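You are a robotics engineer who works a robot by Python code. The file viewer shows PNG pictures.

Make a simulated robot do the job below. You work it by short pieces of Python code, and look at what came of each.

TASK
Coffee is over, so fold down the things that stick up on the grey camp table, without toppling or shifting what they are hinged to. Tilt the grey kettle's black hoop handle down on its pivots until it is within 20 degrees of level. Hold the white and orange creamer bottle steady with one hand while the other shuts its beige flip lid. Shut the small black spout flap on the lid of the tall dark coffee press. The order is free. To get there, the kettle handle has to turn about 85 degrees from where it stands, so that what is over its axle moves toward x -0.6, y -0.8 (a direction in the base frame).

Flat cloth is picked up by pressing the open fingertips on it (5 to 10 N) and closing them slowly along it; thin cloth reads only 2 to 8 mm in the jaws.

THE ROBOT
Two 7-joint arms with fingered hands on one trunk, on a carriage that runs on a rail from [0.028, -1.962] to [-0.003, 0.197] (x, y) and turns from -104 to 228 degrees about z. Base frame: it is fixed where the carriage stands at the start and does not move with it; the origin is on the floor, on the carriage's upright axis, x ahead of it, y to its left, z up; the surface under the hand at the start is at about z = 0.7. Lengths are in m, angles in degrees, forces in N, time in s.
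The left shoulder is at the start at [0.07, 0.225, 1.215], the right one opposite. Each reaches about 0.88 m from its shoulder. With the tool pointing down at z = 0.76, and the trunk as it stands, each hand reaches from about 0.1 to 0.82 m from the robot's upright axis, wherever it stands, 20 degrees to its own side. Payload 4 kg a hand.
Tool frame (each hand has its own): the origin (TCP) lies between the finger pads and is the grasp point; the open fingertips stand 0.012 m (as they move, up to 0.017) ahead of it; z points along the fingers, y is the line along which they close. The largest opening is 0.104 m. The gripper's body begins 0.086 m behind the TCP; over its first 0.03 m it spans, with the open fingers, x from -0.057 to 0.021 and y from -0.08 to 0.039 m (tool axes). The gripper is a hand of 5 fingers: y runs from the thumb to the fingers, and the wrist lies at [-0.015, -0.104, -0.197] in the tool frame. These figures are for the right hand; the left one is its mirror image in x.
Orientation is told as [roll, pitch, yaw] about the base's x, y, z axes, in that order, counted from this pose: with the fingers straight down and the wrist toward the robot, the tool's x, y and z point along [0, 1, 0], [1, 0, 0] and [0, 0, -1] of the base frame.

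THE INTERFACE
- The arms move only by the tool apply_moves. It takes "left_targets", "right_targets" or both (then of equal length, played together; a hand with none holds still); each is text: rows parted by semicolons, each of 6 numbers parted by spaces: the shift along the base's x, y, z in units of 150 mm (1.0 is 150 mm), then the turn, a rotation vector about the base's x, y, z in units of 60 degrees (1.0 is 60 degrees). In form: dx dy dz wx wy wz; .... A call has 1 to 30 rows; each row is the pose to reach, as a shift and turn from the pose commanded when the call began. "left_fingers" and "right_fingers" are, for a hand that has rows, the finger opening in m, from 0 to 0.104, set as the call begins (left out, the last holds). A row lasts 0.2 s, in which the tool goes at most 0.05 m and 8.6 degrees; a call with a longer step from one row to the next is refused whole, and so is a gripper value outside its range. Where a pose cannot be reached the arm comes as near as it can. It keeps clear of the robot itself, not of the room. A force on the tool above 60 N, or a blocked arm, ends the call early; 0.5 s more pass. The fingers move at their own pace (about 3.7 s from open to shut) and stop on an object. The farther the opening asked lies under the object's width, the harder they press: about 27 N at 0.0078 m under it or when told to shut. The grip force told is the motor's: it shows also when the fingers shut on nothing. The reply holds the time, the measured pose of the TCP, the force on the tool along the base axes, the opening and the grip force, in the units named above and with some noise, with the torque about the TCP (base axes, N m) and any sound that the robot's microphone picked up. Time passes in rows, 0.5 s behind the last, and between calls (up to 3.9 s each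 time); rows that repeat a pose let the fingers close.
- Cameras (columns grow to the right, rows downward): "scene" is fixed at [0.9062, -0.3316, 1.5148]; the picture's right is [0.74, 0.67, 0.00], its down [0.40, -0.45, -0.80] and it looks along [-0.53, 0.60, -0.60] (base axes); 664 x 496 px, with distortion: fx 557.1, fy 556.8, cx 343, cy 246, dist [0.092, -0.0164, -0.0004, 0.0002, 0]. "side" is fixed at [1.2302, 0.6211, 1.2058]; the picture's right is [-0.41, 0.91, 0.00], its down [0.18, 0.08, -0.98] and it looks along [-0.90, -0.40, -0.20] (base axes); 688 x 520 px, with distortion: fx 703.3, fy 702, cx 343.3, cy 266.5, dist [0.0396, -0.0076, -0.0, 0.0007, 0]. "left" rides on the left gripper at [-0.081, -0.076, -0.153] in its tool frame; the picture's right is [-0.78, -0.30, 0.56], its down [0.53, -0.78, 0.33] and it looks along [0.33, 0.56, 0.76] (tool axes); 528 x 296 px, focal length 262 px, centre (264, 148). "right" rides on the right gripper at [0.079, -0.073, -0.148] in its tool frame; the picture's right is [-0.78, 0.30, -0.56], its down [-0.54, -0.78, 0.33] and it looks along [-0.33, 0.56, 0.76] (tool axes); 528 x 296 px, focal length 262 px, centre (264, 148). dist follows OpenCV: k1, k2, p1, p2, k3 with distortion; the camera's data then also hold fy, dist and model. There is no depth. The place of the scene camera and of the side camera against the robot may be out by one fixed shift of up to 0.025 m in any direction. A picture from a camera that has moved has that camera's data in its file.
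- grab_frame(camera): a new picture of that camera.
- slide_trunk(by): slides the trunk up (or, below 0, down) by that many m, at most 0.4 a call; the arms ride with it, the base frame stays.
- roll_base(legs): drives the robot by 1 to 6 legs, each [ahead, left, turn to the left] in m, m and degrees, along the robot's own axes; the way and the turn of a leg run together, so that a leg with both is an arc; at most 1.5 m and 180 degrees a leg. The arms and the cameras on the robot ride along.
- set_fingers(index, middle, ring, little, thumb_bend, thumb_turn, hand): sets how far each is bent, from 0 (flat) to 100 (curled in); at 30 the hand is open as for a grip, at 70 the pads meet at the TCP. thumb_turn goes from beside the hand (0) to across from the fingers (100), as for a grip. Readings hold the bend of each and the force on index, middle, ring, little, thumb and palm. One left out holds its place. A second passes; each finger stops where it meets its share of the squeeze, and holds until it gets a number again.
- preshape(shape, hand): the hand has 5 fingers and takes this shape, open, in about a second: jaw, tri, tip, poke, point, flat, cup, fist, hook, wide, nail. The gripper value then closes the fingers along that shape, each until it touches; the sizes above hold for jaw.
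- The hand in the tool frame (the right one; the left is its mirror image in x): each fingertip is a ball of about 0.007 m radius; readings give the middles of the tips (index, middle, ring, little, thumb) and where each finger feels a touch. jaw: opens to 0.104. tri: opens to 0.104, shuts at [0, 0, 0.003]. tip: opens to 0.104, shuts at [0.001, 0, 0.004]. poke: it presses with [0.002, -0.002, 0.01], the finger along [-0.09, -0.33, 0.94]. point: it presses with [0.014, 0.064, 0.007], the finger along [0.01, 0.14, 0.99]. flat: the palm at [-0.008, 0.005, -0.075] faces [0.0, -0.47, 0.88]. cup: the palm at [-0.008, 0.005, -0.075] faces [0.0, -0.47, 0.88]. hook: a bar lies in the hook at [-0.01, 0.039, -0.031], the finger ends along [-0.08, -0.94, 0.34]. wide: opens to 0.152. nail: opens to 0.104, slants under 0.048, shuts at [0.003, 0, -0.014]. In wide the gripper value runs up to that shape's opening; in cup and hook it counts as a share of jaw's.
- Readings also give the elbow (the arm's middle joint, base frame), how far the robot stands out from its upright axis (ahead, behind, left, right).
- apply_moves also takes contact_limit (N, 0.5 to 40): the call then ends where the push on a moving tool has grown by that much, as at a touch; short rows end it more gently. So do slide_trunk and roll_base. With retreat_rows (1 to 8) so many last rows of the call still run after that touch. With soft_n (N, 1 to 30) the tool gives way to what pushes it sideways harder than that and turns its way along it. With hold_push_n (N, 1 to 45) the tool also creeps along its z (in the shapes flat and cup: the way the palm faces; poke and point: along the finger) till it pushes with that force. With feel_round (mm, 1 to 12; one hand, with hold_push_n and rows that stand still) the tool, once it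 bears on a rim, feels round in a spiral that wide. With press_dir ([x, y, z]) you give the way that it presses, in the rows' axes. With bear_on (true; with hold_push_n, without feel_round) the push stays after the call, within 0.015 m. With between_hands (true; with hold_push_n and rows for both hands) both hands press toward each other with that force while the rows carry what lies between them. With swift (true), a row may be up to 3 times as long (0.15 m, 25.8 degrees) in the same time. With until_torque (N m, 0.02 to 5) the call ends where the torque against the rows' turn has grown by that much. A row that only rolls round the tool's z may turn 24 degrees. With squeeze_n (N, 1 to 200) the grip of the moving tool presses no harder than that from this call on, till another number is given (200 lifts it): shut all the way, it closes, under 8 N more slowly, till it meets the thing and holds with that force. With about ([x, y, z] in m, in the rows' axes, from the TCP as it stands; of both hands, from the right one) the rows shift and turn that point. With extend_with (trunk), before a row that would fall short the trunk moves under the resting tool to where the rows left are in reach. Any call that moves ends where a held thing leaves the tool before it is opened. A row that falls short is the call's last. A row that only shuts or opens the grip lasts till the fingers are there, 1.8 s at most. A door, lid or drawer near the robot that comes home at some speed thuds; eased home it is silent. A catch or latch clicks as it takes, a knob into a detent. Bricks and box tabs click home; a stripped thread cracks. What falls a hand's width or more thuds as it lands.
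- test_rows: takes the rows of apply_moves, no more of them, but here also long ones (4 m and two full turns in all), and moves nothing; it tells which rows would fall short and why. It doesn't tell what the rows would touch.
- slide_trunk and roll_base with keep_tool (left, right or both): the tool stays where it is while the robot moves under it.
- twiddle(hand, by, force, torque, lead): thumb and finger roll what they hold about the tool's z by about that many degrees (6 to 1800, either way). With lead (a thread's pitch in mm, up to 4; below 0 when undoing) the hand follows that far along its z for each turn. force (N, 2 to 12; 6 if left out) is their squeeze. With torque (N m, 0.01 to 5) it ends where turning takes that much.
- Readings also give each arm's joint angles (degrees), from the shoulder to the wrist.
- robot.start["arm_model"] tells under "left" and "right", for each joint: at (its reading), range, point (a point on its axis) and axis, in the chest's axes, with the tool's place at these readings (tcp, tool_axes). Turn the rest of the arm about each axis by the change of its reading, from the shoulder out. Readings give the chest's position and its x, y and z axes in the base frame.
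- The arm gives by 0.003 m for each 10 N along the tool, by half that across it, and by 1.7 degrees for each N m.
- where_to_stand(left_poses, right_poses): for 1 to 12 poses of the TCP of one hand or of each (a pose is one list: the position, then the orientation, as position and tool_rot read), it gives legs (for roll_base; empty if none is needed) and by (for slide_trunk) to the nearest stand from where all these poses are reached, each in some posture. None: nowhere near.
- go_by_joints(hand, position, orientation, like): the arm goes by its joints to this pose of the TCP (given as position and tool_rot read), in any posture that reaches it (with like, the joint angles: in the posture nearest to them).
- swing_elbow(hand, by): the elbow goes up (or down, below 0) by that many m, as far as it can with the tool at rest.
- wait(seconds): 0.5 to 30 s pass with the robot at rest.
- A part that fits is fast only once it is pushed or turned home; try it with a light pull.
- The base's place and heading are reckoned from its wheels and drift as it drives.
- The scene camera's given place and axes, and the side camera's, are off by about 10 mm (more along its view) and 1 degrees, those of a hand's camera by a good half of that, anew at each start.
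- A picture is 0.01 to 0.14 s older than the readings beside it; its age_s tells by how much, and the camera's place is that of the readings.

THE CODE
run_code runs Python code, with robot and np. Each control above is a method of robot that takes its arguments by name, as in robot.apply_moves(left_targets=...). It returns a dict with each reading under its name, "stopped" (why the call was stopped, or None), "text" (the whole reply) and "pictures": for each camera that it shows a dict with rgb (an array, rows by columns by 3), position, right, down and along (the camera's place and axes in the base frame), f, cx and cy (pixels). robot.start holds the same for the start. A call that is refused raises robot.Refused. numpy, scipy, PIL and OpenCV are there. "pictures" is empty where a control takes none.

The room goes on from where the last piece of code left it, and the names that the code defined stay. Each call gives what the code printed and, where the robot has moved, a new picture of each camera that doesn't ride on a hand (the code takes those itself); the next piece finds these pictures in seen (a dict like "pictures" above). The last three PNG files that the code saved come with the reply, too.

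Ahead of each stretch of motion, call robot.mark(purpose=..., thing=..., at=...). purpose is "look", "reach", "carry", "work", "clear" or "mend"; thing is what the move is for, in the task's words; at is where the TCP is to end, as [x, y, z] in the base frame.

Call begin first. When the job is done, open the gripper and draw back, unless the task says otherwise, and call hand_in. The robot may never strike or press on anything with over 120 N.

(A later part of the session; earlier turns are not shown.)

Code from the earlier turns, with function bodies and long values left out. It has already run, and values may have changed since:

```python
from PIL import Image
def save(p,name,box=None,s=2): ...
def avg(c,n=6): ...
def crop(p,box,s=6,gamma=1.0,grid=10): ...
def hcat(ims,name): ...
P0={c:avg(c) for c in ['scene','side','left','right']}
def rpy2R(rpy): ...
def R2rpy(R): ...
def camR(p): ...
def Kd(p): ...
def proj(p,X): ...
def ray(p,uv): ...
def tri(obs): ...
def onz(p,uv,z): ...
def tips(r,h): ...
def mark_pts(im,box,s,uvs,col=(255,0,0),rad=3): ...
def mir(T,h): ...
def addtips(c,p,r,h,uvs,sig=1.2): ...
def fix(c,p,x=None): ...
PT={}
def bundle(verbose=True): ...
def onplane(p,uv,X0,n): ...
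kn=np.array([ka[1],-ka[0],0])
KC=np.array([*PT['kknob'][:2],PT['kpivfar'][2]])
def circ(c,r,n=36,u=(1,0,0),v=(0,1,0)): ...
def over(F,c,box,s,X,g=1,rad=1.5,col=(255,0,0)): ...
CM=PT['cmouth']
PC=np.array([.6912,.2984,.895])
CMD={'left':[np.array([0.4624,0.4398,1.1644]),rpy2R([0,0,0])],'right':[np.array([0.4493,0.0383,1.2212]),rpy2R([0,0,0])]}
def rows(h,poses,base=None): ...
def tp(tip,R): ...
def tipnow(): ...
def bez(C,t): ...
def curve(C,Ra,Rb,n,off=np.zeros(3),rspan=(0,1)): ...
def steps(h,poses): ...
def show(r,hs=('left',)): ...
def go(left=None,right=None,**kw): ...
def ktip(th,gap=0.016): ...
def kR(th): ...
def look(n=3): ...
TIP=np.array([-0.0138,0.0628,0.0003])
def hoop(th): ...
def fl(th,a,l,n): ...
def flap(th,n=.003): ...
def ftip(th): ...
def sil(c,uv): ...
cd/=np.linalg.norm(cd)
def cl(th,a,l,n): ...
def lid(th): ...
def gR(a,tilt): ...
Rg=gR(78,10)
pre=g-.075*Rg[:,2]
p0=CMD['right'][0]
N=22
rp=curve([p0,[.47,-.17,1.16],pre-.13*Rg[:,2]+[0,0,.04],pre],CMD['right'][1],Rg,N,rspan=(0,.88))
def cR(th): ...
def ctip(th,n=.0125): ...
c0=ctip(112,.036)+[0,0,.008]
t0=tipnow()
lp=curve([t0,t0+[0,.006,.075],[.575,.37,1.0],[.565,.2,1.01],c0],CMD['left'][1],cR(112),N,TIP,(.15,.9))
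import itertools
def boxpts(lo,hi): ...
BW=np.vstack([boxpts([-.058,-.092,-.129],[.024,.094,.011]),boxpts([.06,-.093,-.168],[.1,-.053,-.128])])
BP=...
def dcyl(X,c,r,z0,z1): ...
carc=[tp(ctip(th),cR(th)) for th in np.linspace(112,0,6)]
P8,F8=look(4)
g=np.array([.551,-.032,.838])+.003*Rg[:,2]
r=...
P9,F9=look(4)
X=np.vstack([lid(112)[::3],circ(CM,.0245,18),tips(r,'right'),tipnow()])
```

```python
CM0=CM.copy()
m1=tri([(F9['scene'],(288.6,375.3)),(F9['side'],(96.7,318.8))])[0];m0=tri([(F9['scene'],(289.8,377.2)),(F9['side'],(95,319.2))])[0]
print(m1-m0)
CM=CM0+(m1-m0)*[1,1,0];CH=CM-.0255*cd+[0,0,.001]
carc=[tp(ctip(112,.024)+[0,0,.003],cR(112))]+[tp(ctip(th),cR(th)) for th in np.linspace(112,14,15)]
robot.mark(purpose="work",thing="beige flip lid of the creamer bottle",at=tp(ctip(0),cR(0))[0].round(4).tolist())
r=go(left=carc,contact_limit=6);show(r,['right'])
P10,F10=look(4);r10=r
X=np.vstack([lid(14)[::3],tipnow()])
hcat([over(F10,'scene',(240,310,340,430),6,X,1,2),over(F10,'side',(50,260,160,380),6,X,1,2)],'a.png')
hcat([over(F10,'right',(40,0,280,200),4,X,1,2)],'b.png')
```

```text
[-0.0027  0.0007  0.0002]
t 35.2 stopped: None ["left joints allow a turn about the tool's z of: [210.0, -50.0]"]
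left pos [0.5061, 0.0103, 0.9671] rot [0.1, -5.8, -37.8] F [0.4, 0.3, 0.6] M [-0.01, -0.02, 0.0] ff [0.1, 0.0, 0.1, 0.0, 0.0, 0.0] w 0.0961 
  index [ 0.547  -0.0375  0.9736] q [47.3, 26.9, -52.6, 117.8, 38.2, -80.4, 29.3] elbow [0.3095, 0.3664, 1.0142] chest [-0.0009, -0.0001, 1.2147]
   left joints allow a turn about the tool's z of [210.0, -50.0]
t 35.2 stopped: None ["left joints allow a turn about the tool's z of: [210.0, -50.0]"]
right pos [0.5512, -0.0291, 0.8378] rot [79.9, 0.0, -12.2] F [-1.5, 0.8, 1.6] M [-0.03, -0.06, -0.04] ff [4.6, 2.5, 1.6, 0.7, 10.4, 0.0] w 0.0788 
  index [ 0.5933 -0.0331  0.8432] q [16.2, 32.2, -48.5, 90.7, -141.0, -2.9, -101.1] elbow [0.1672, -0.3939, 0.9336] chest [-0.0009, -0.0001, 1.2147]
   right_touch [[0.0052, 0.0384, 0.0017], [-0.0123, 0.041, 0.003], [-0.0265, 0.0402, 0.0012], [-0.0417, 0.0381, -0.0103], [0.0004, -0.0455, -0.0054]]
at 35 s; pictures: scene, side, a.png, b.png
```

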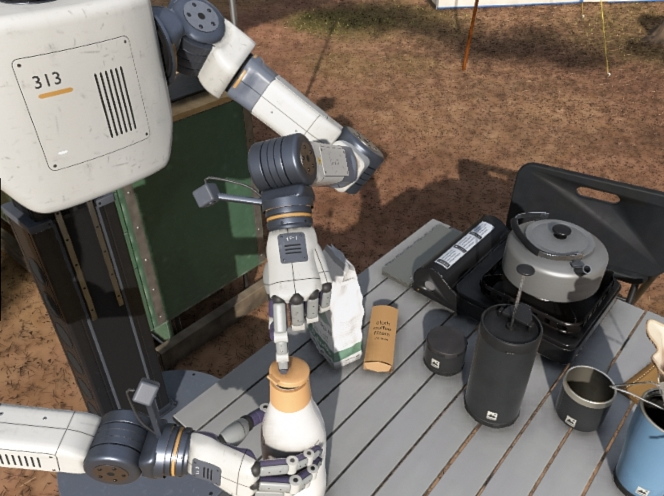

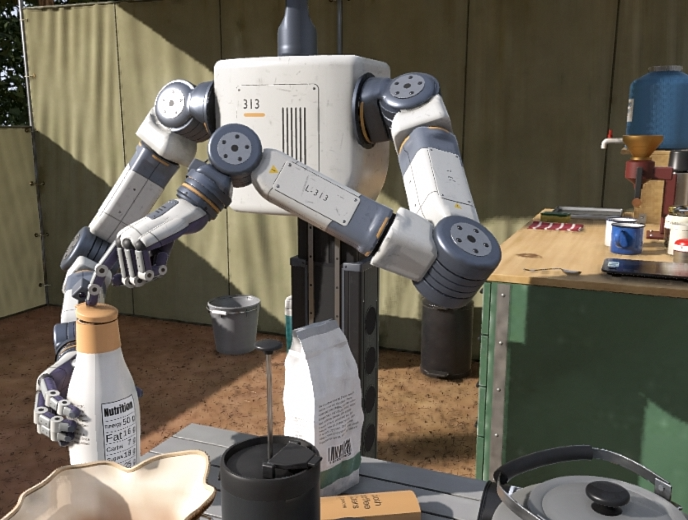

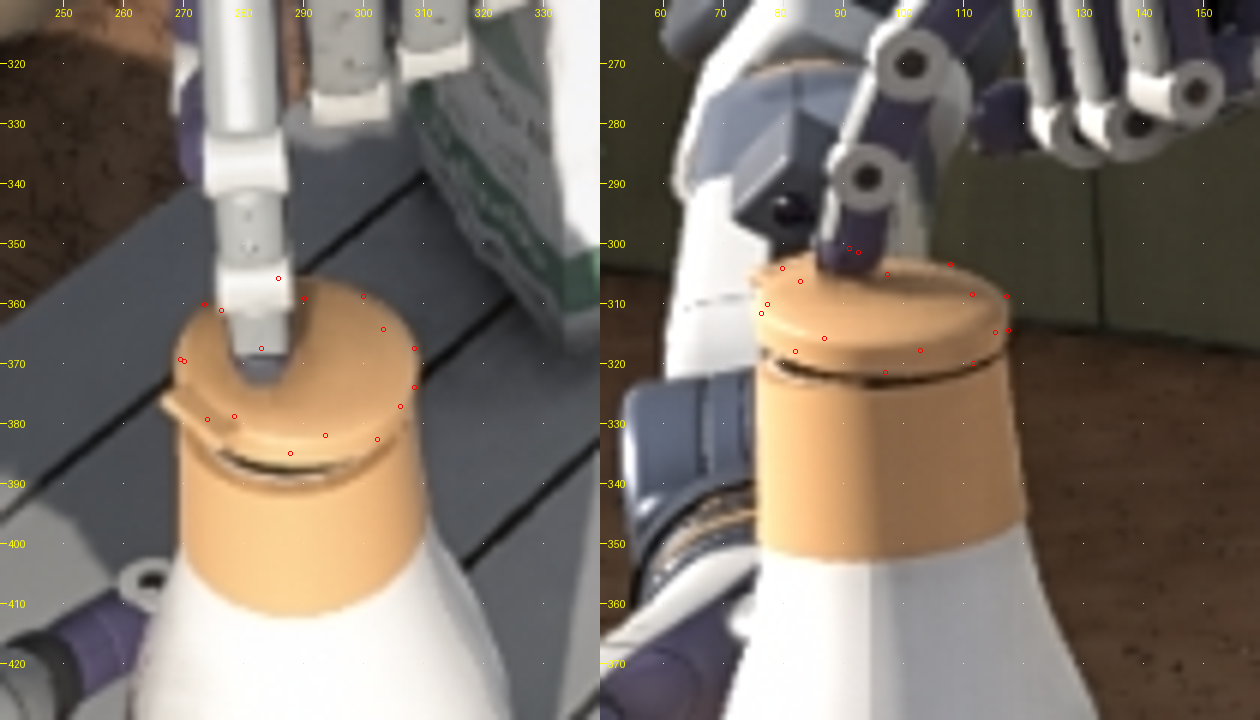

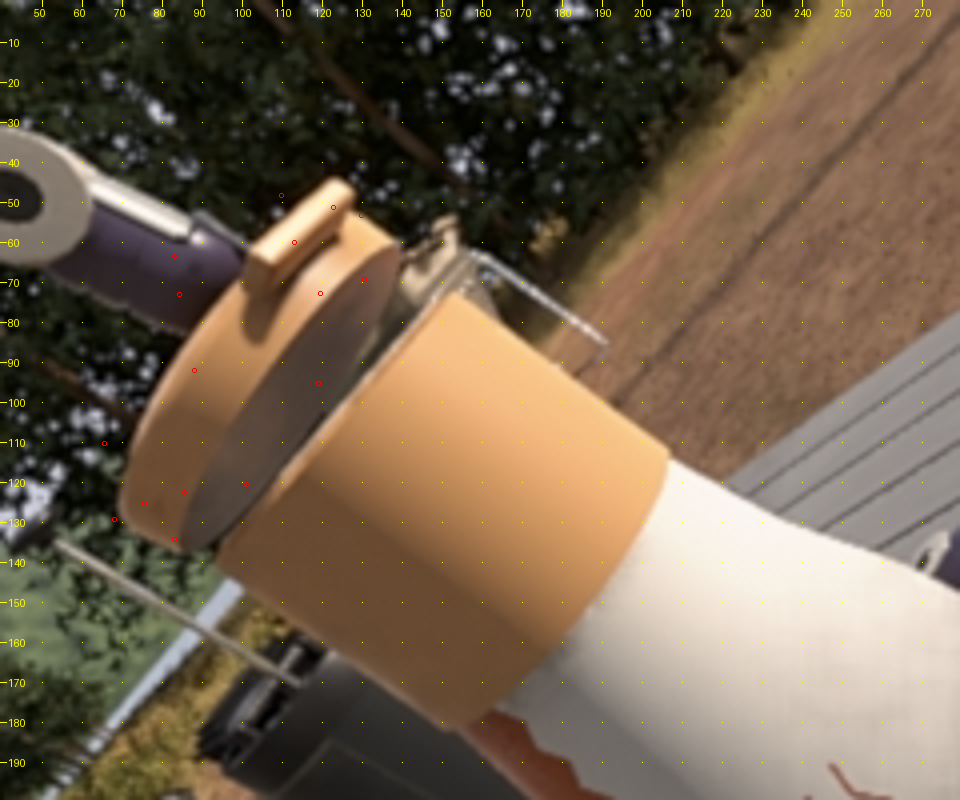

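```python
Rc=cR(14)
pr=[tp(ctip(th),Rc) for th in (10,6,3,0)]+[tp(ctip(0)-[0,0,d],Rc) for d in (.0015,.003,.0045,.006,.0075)]
r=go(left=pr,contact_limit=10);show(r,['right'])
P11,F11=look(4);r11=r
X=np.vstack([lid(0)[::3],tipnow()])
hcat([over(F11,'scene',(240,310,340,430),6,X,1,2),over(F11,'side',(50,260,160,380),6,X,1,2)],'a.png')
hcat([crop(F11['right'],(40,0,280,200),4)],'b.png')
```

```text
t 37.6 stopped: None ["left joints allow a turn about the tool's z of: [210.0, -60.0]", 'heard: click']
left pos [0.5068, 0.0063, 0.9559] rot [-0.1, -7.4, -38.0] F [-1.5, 2.3, 9.8] M [-0.53, -0.38, 0.03] ff [9.5, 0.0, 0.1, 0.0, 0.0, 0.1] w 0.0002 
  index [ 0.5474 -0.0434  0.9656] q [45.5, 27.1, -53.2, 117.7, 35.9, -77.7, 29.3] elbow [0.2966, 0.3658, 1.0057] chest [-0.0012, 0.0004, 1.2141]
   left_touch [[-0.0137, 0.0641, 0.0044], None, None, None, None]
   left joints allow a turn about the tool's z of [210.0, -60.0]
t 37.6 stopped: None ["left joints allow a turn about the tool's z of: [210.0, -60.0]", 'heard: click']
right pos [0.551, -0.0297, 0.838] rot [79.9, 0.0, -12.1] F [0.6, -1.4, 0.3] M [-0.05, 0.01, 0.0] ff [5.6, 3.1, 2.3, 1.1, 9.9, 0.1] w 0.0805 
  index [ 0.5944 -0.0331  0.8424] q [16.4, 32.4, -48.8, 90.5, -140.9, -3.1, -101.0] elbow [0.1669, -0.394, 0.935] chest [-0.0012, 0.0004, 1.2141]
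   right_touch [[0.0052, 0.0389, 0.0015], [-0.011, 0.041, 0.0024], [-0.0273, 0.0405, 0.0007], [-0.0413, 0.0385, -0.0112], [0.0008, -0.0447, -0.0063]]
at 38 s; pictures: scene, side, a.png, b.png
```

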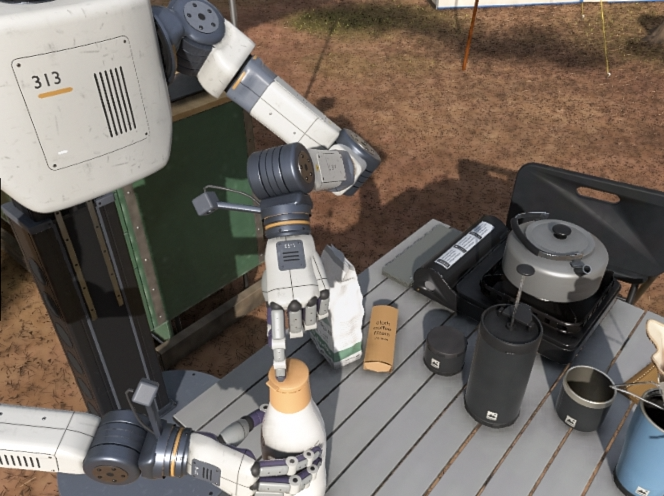

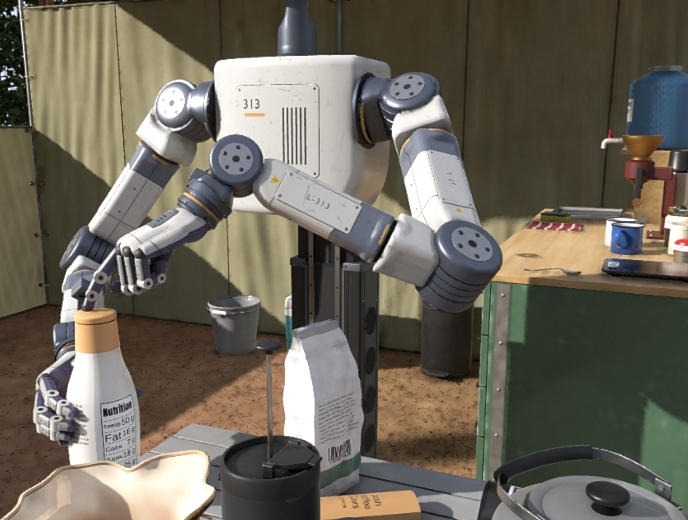

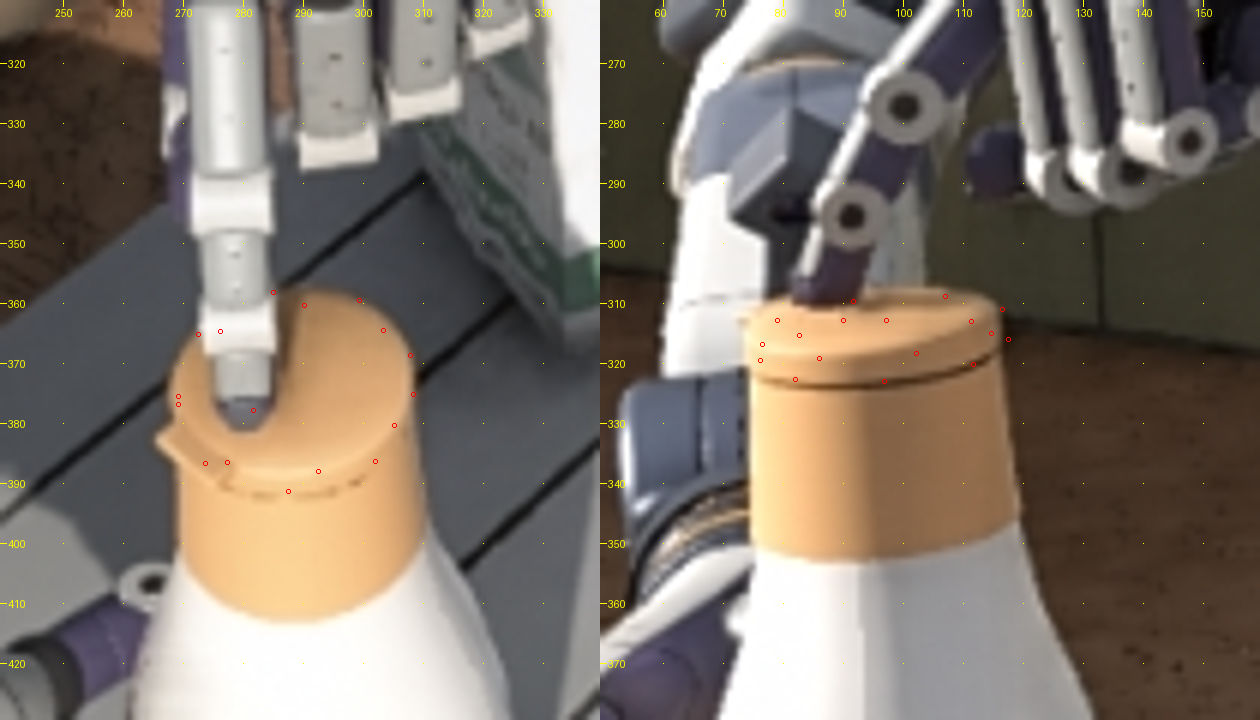

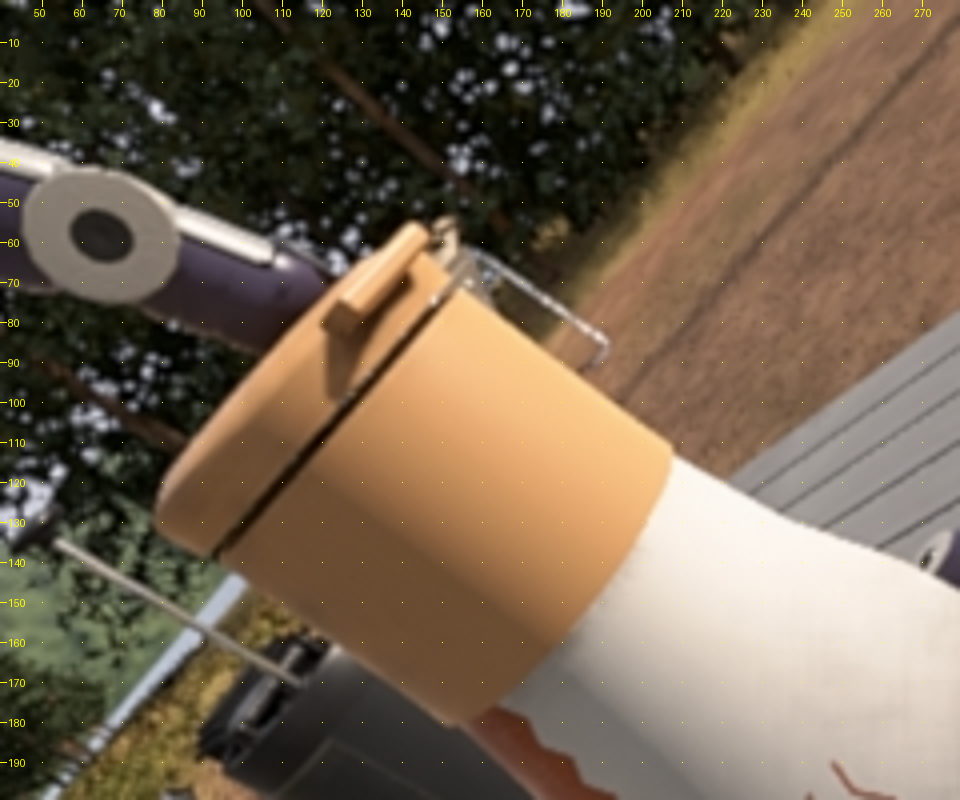

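```python
t0=tipnow()
lp=curve([t0,t0+[0,0,.07],[.53,.06,1.09]],CMD['left'][1],rpy2R([0,-5,-28]),11,TIP,(.2,1))
t=robot.test_rows(left_targets=rows('left',lp))['text'];print(t)
robot.mark(purpose="clear",thing="beige flip lid of the creamer bottle",at=lp[-1][0].round(4).tolist())
r=go(left=lp);show(r,['right'])
P12,F12=look(4)
hcat([crop(F12['scene'],(240,310,340,430),6),crop(F12['side'],(50,260,160,380),6)],'a.png')
hcat([crop(F12['right'],(40,0,280,200),4)],'b.png')
hcat([crop(F12['left'],(0,0,528,296),2.4)],'c.png')
```

```text
every row is in reach
left fingertips at the last pose, as now bent (base frame): [[0.531, 0.059, 1.092], [0.476, 0.116, 1.141], [0.481, 0.13, 1.147], [0.485, 0.141, 1.151], [0.498, 0.072, 1.115]]
t 40.3 stopped: None ["left joints allow a turn about the tool's z of: [210.0, -120.0]"]
left pos [0.4821, 0.1013, 1.086] rot [0.0, -5.2, -28.1] F [0.8, 0.0, 0.3] M [-0.01, -0.02, 0.02] ff [0.1, 0.0, 0.0, 0.0, 0.0, 0.0] w 0.0958 
  index [0.5295 0.06   1.0917] q [56.6, 35.8, -39.0, 129.0, 53.3, -97.9, 37.7] elbow [0.3158, 0.4144, 1.0718] chest [-0.0009, -0.0005, 1.2166]
   left joints allow a turn about the tool's z of [210.0, -120.0]
t 40.3 stopped: None ["left joints allow a turn about the tool's z of: [210.0, -120.0]"]
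right pos [0.5514, -0.0292, 0.8379] rot [79.9, 0.0, -12.1] F [-0.5, 0.2, 0.1] M [-0.03, -0.06, -0.02] ff [4.6, 2.5, 1.8, 0.4, 10.1, 0.0] w 0.0793 
  index [ 0.5939 -0.0337  0.843 ] q [16.3, 32.3, -48.8, 90.5, -140.9, -3.1, -101.1] elbow [0.1664, -0.3954, 0.9352] chest [-0.0009, -0.0005, 1.2166]
   right_touch [[0.005, 0.0372, 0.0013], [-0.0124, 0.0417, 0.0028], [-0.0267, 0.0398, 0.0009], [-0.0413, 0.0386, -0.0121], [-0.0016, -0.0454, -0.0062]]
at 40 s; pictures: scene, side, a.png, b.png, c.png
```

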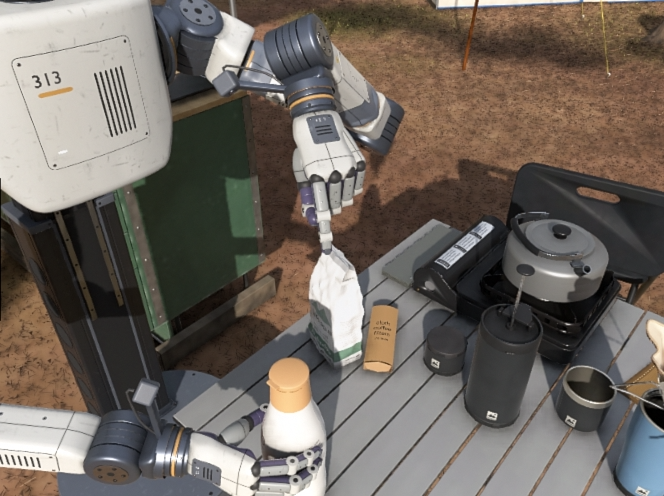

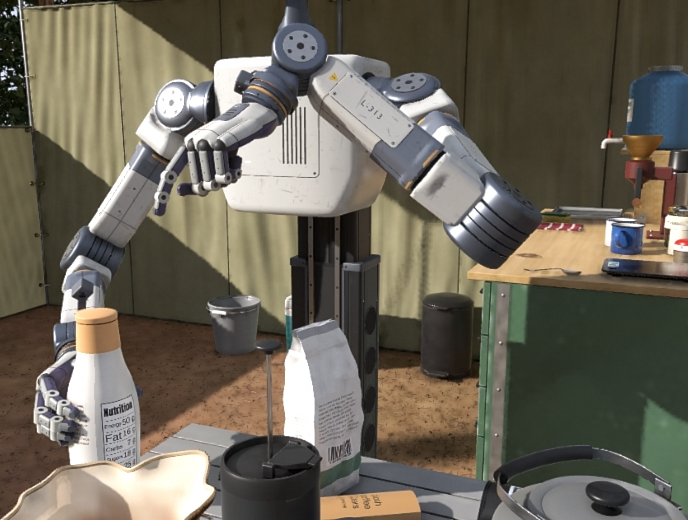

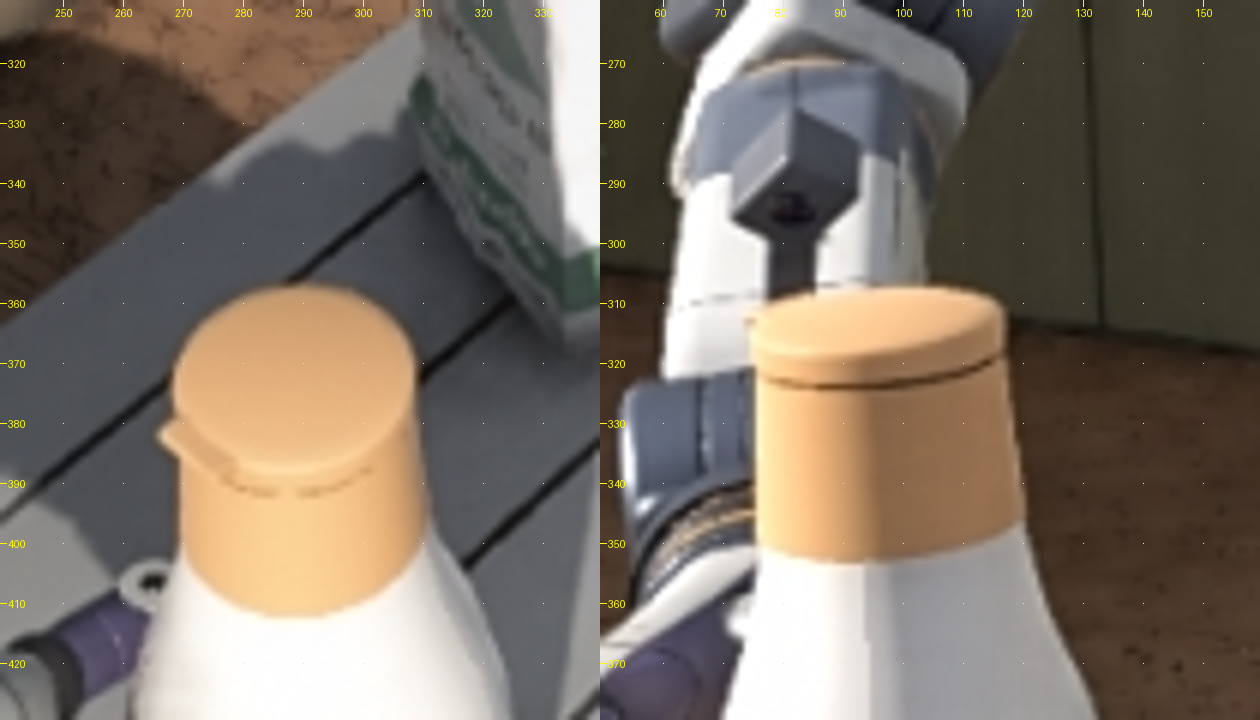

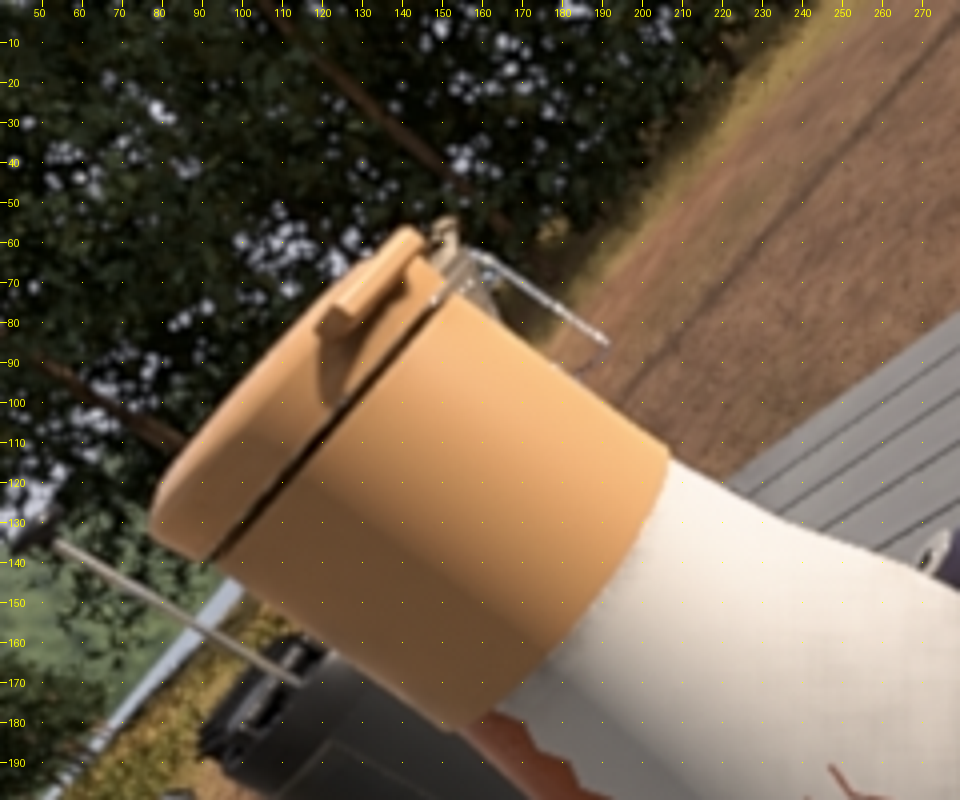

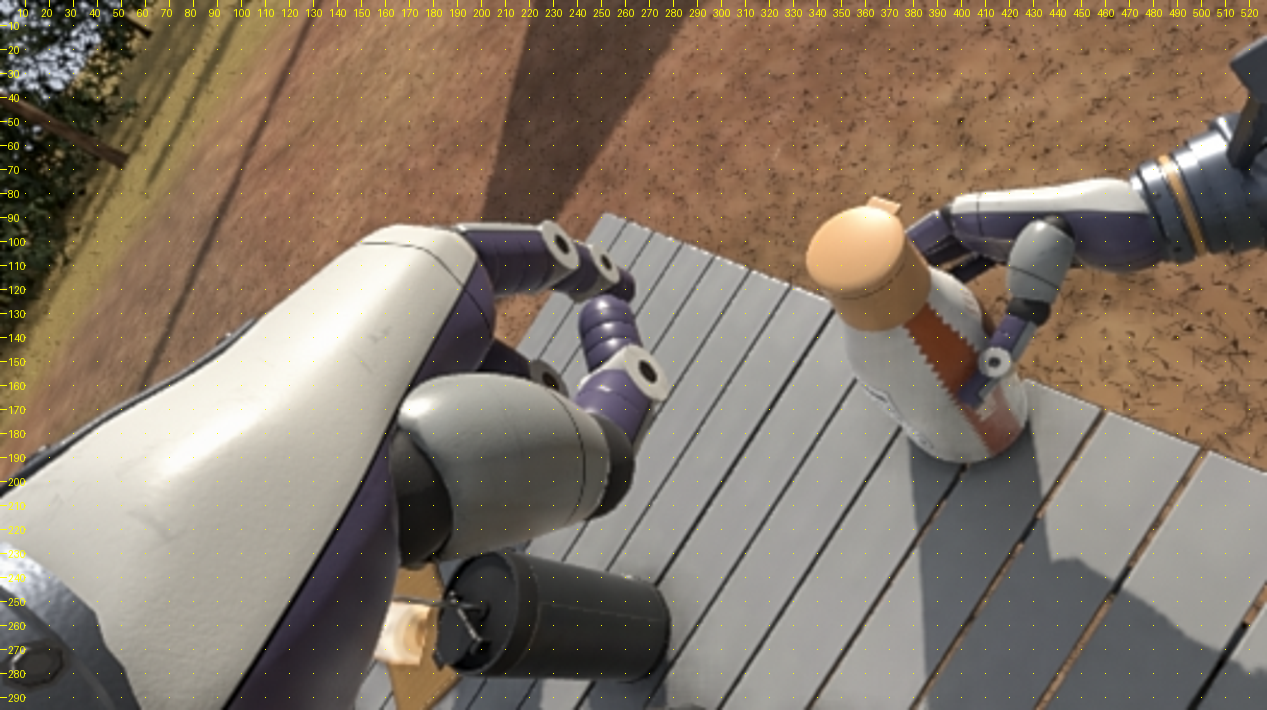

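```python
end=g-.16*Rg[:,2]+[0,0,.03]
back=curve([g,g-.10*Rg[:,2],end],Rg,Rg,10)
print(robot.test_rows(right_targets=rows('right',back))['text'])
robot.mark(purpose="clear",thing="white and orange creamer bottle",at=end.round(4).tolist())
r=go(right=[(g,Rg)],right_fingers=0.135)
if r['right_grip_width']>0.11 and max(r['right_finger forces'])<0.5:
    r=go(right=back)
P13,F13=look(5)
ims=[]
for c in ('scene','side'):
    a=P0[c]['rgb'].mean(2);b=P13[c]['rgb'].mean(2)
    ims.append(Image.fromarray(np.dstack([a,b,b]).clip(0,255).astype(np.uint8)))
hcat(ims,'a.png')
hcat([crop(F13['side'],(50,285,150,380),5),over(F13,'side',(215,405,335,500),5,flap(0),.55,2),over(F13,'side',(480,420,688,520),3,hoop(85),.8,2)],'b.png')
print('grip near end',tri([(F13['scene'],(538.5,253)),(F13['side'],(499.5,476.5))])[0]-KC)
d=tri([(F13['scene'],(538.5,253)),(F13['side'],(499.5,476.5))])[0]-KC;print('handle above level',np.degrees(np.arctan2(d[2],d@kn)))
```

```text
every row is in reach
right fingertips at the last pose, as now bent (base frame): [[0.561, -0.187, 0.9], [0.564, -0.191, 0.883], [0.562, -0.197, 0.869], [0.557, -0.212, 0.856], [0.471, -0.17, 0.895]]
t 41.7 stopped: None ["right joints allow a turn about the tool's z of: [230.0, -130.0]"]
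right pos [0.5515, -0.0293, 0.8377] rot [80.0, 0.1, -12.1] F [0.1, 0.9, 0.6] M [0.01, 0.01, -0.01] ff [0.0, 0.1, 0.1, 0.1, 0.0, 0.1] w 0.1341 
  index [ 0.6224 -0.0507  0.8444] q [16.3, 32.3, -48.8, 90.4, -140.9, -3.2, -101.0] elbow [0.1664, -0.3954, 0.9352] chest [-0.0008, -0.0005, 1.2166]
   right_mean force [0.13, -0.14, 0.28]
   right joints allow a turn about the tool's z of [230.0, -130.0]
t 44.1 stopped: None ["right joints allow a turn about the tool's z of: [360.0, -130.0]"]
right pos [0.5203, -0.1828, 0.8951] rot [80.0, 0.1, -12.1] F [-0.5, 0.0, 0.8] M [0.02, 0.02, 0.04] ff [0.1, 0.1, 0.0, 0.0, 0.0, 0.0] w 0.1342 
  index [ 0.5912 -0.2042  0.9018] q [19.3, 62.1, -56.0, 101.8, -135.5, -16.1, -87.1] elbow [0.1366, -0.518, 1.0528] chest [-0.0008, -0.0006, 1.2166]
   right joints allow a turn about the tool's z of [360.0, -130.0]
grip near end [-0.0005 -0.0871  0.0051]
handle above level 4.301614813010825
at 44 s; pictures: scene, side, a.png, b.png
```

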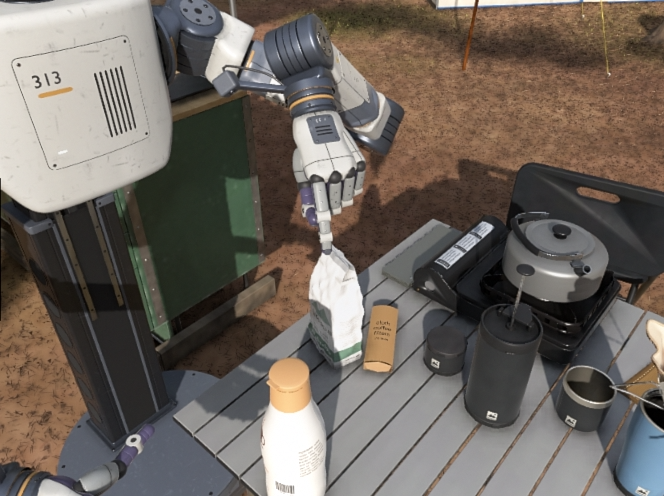

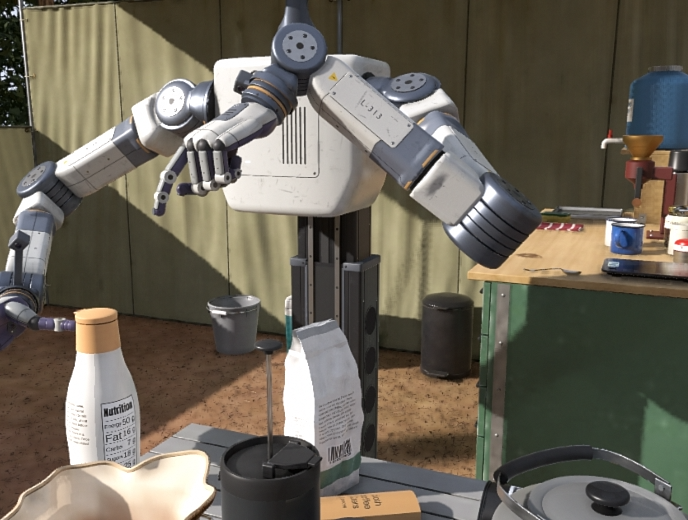

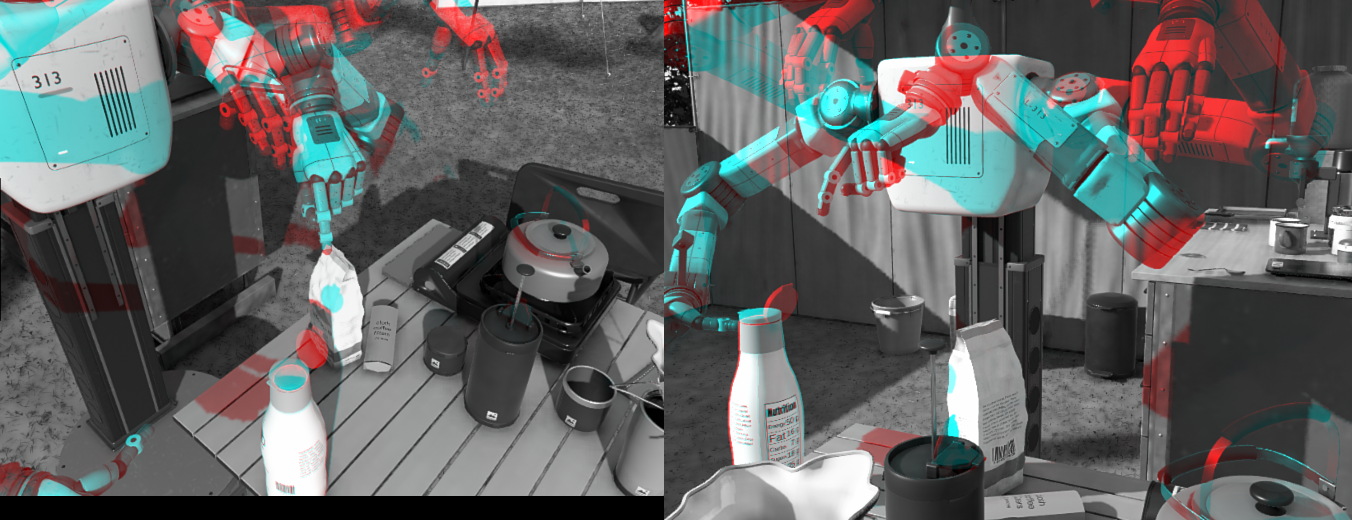

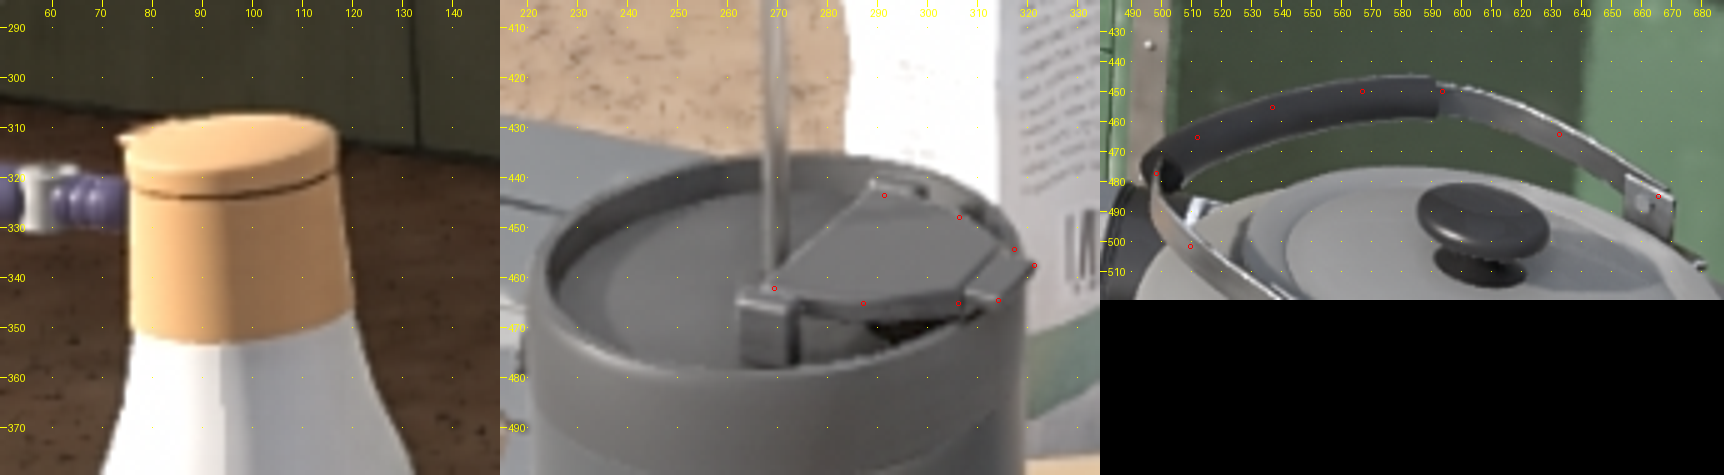

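```python
robot.mark(purpose="clear",thing="beige flip lid of the creamer bottle",at=CMD['left'][0].round(4).tolist())
r=robot.preshape(shape='jaw',hand='left');show(r,['left','right'])
```

```text
t 45.0 stopped: None []
left pos [0.4823, 0.1012, 1.0858] rot [0.0, -5.2, -28.1] F [0.2, 0.5, -0.4] M [-0.02, -0.03, -0.05] ff [0.0, 0.0, 0.1, 0.1, 0.0, 0.0] w 0.0998 
  index [0.5321 0.0683 1.0886] q [56.6, 35.8, -39.0, 129.0, 53.3, -97.9, 37.7] elbow [0.3149, 0.4124, 1.0727] chest [-0.0008, -0.0005, 1.2166]
right pos [0.5204, -0.1828, 0.8947] rot [80.0, 0.1, -12.1] F [-0.2, -0.9, -0.1] M [-0.02, -0.01, 0.01] ff [0.0, 0.0, 0.1, 0.0, 0.0, 0.1] w 0.1342 
  index [ 0.5913 -0.2042  0.9014] q [19.3, 62.1, -56.0, 101.7, -135.5, -16.1, -87.1] elbow [0.1366, -0.518, 1.0528] chest [-0.0008, -0.0005, 1.2166]
at 45 s; pictures: scene, side
```

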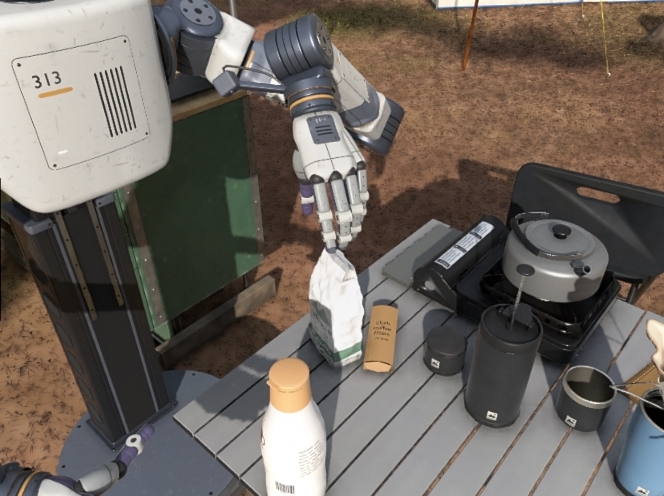

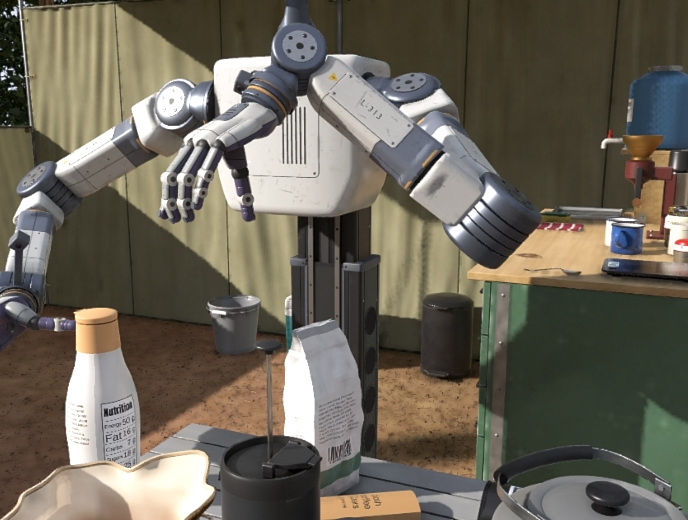

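Request:
hand_in()

```text
Handed in.
```

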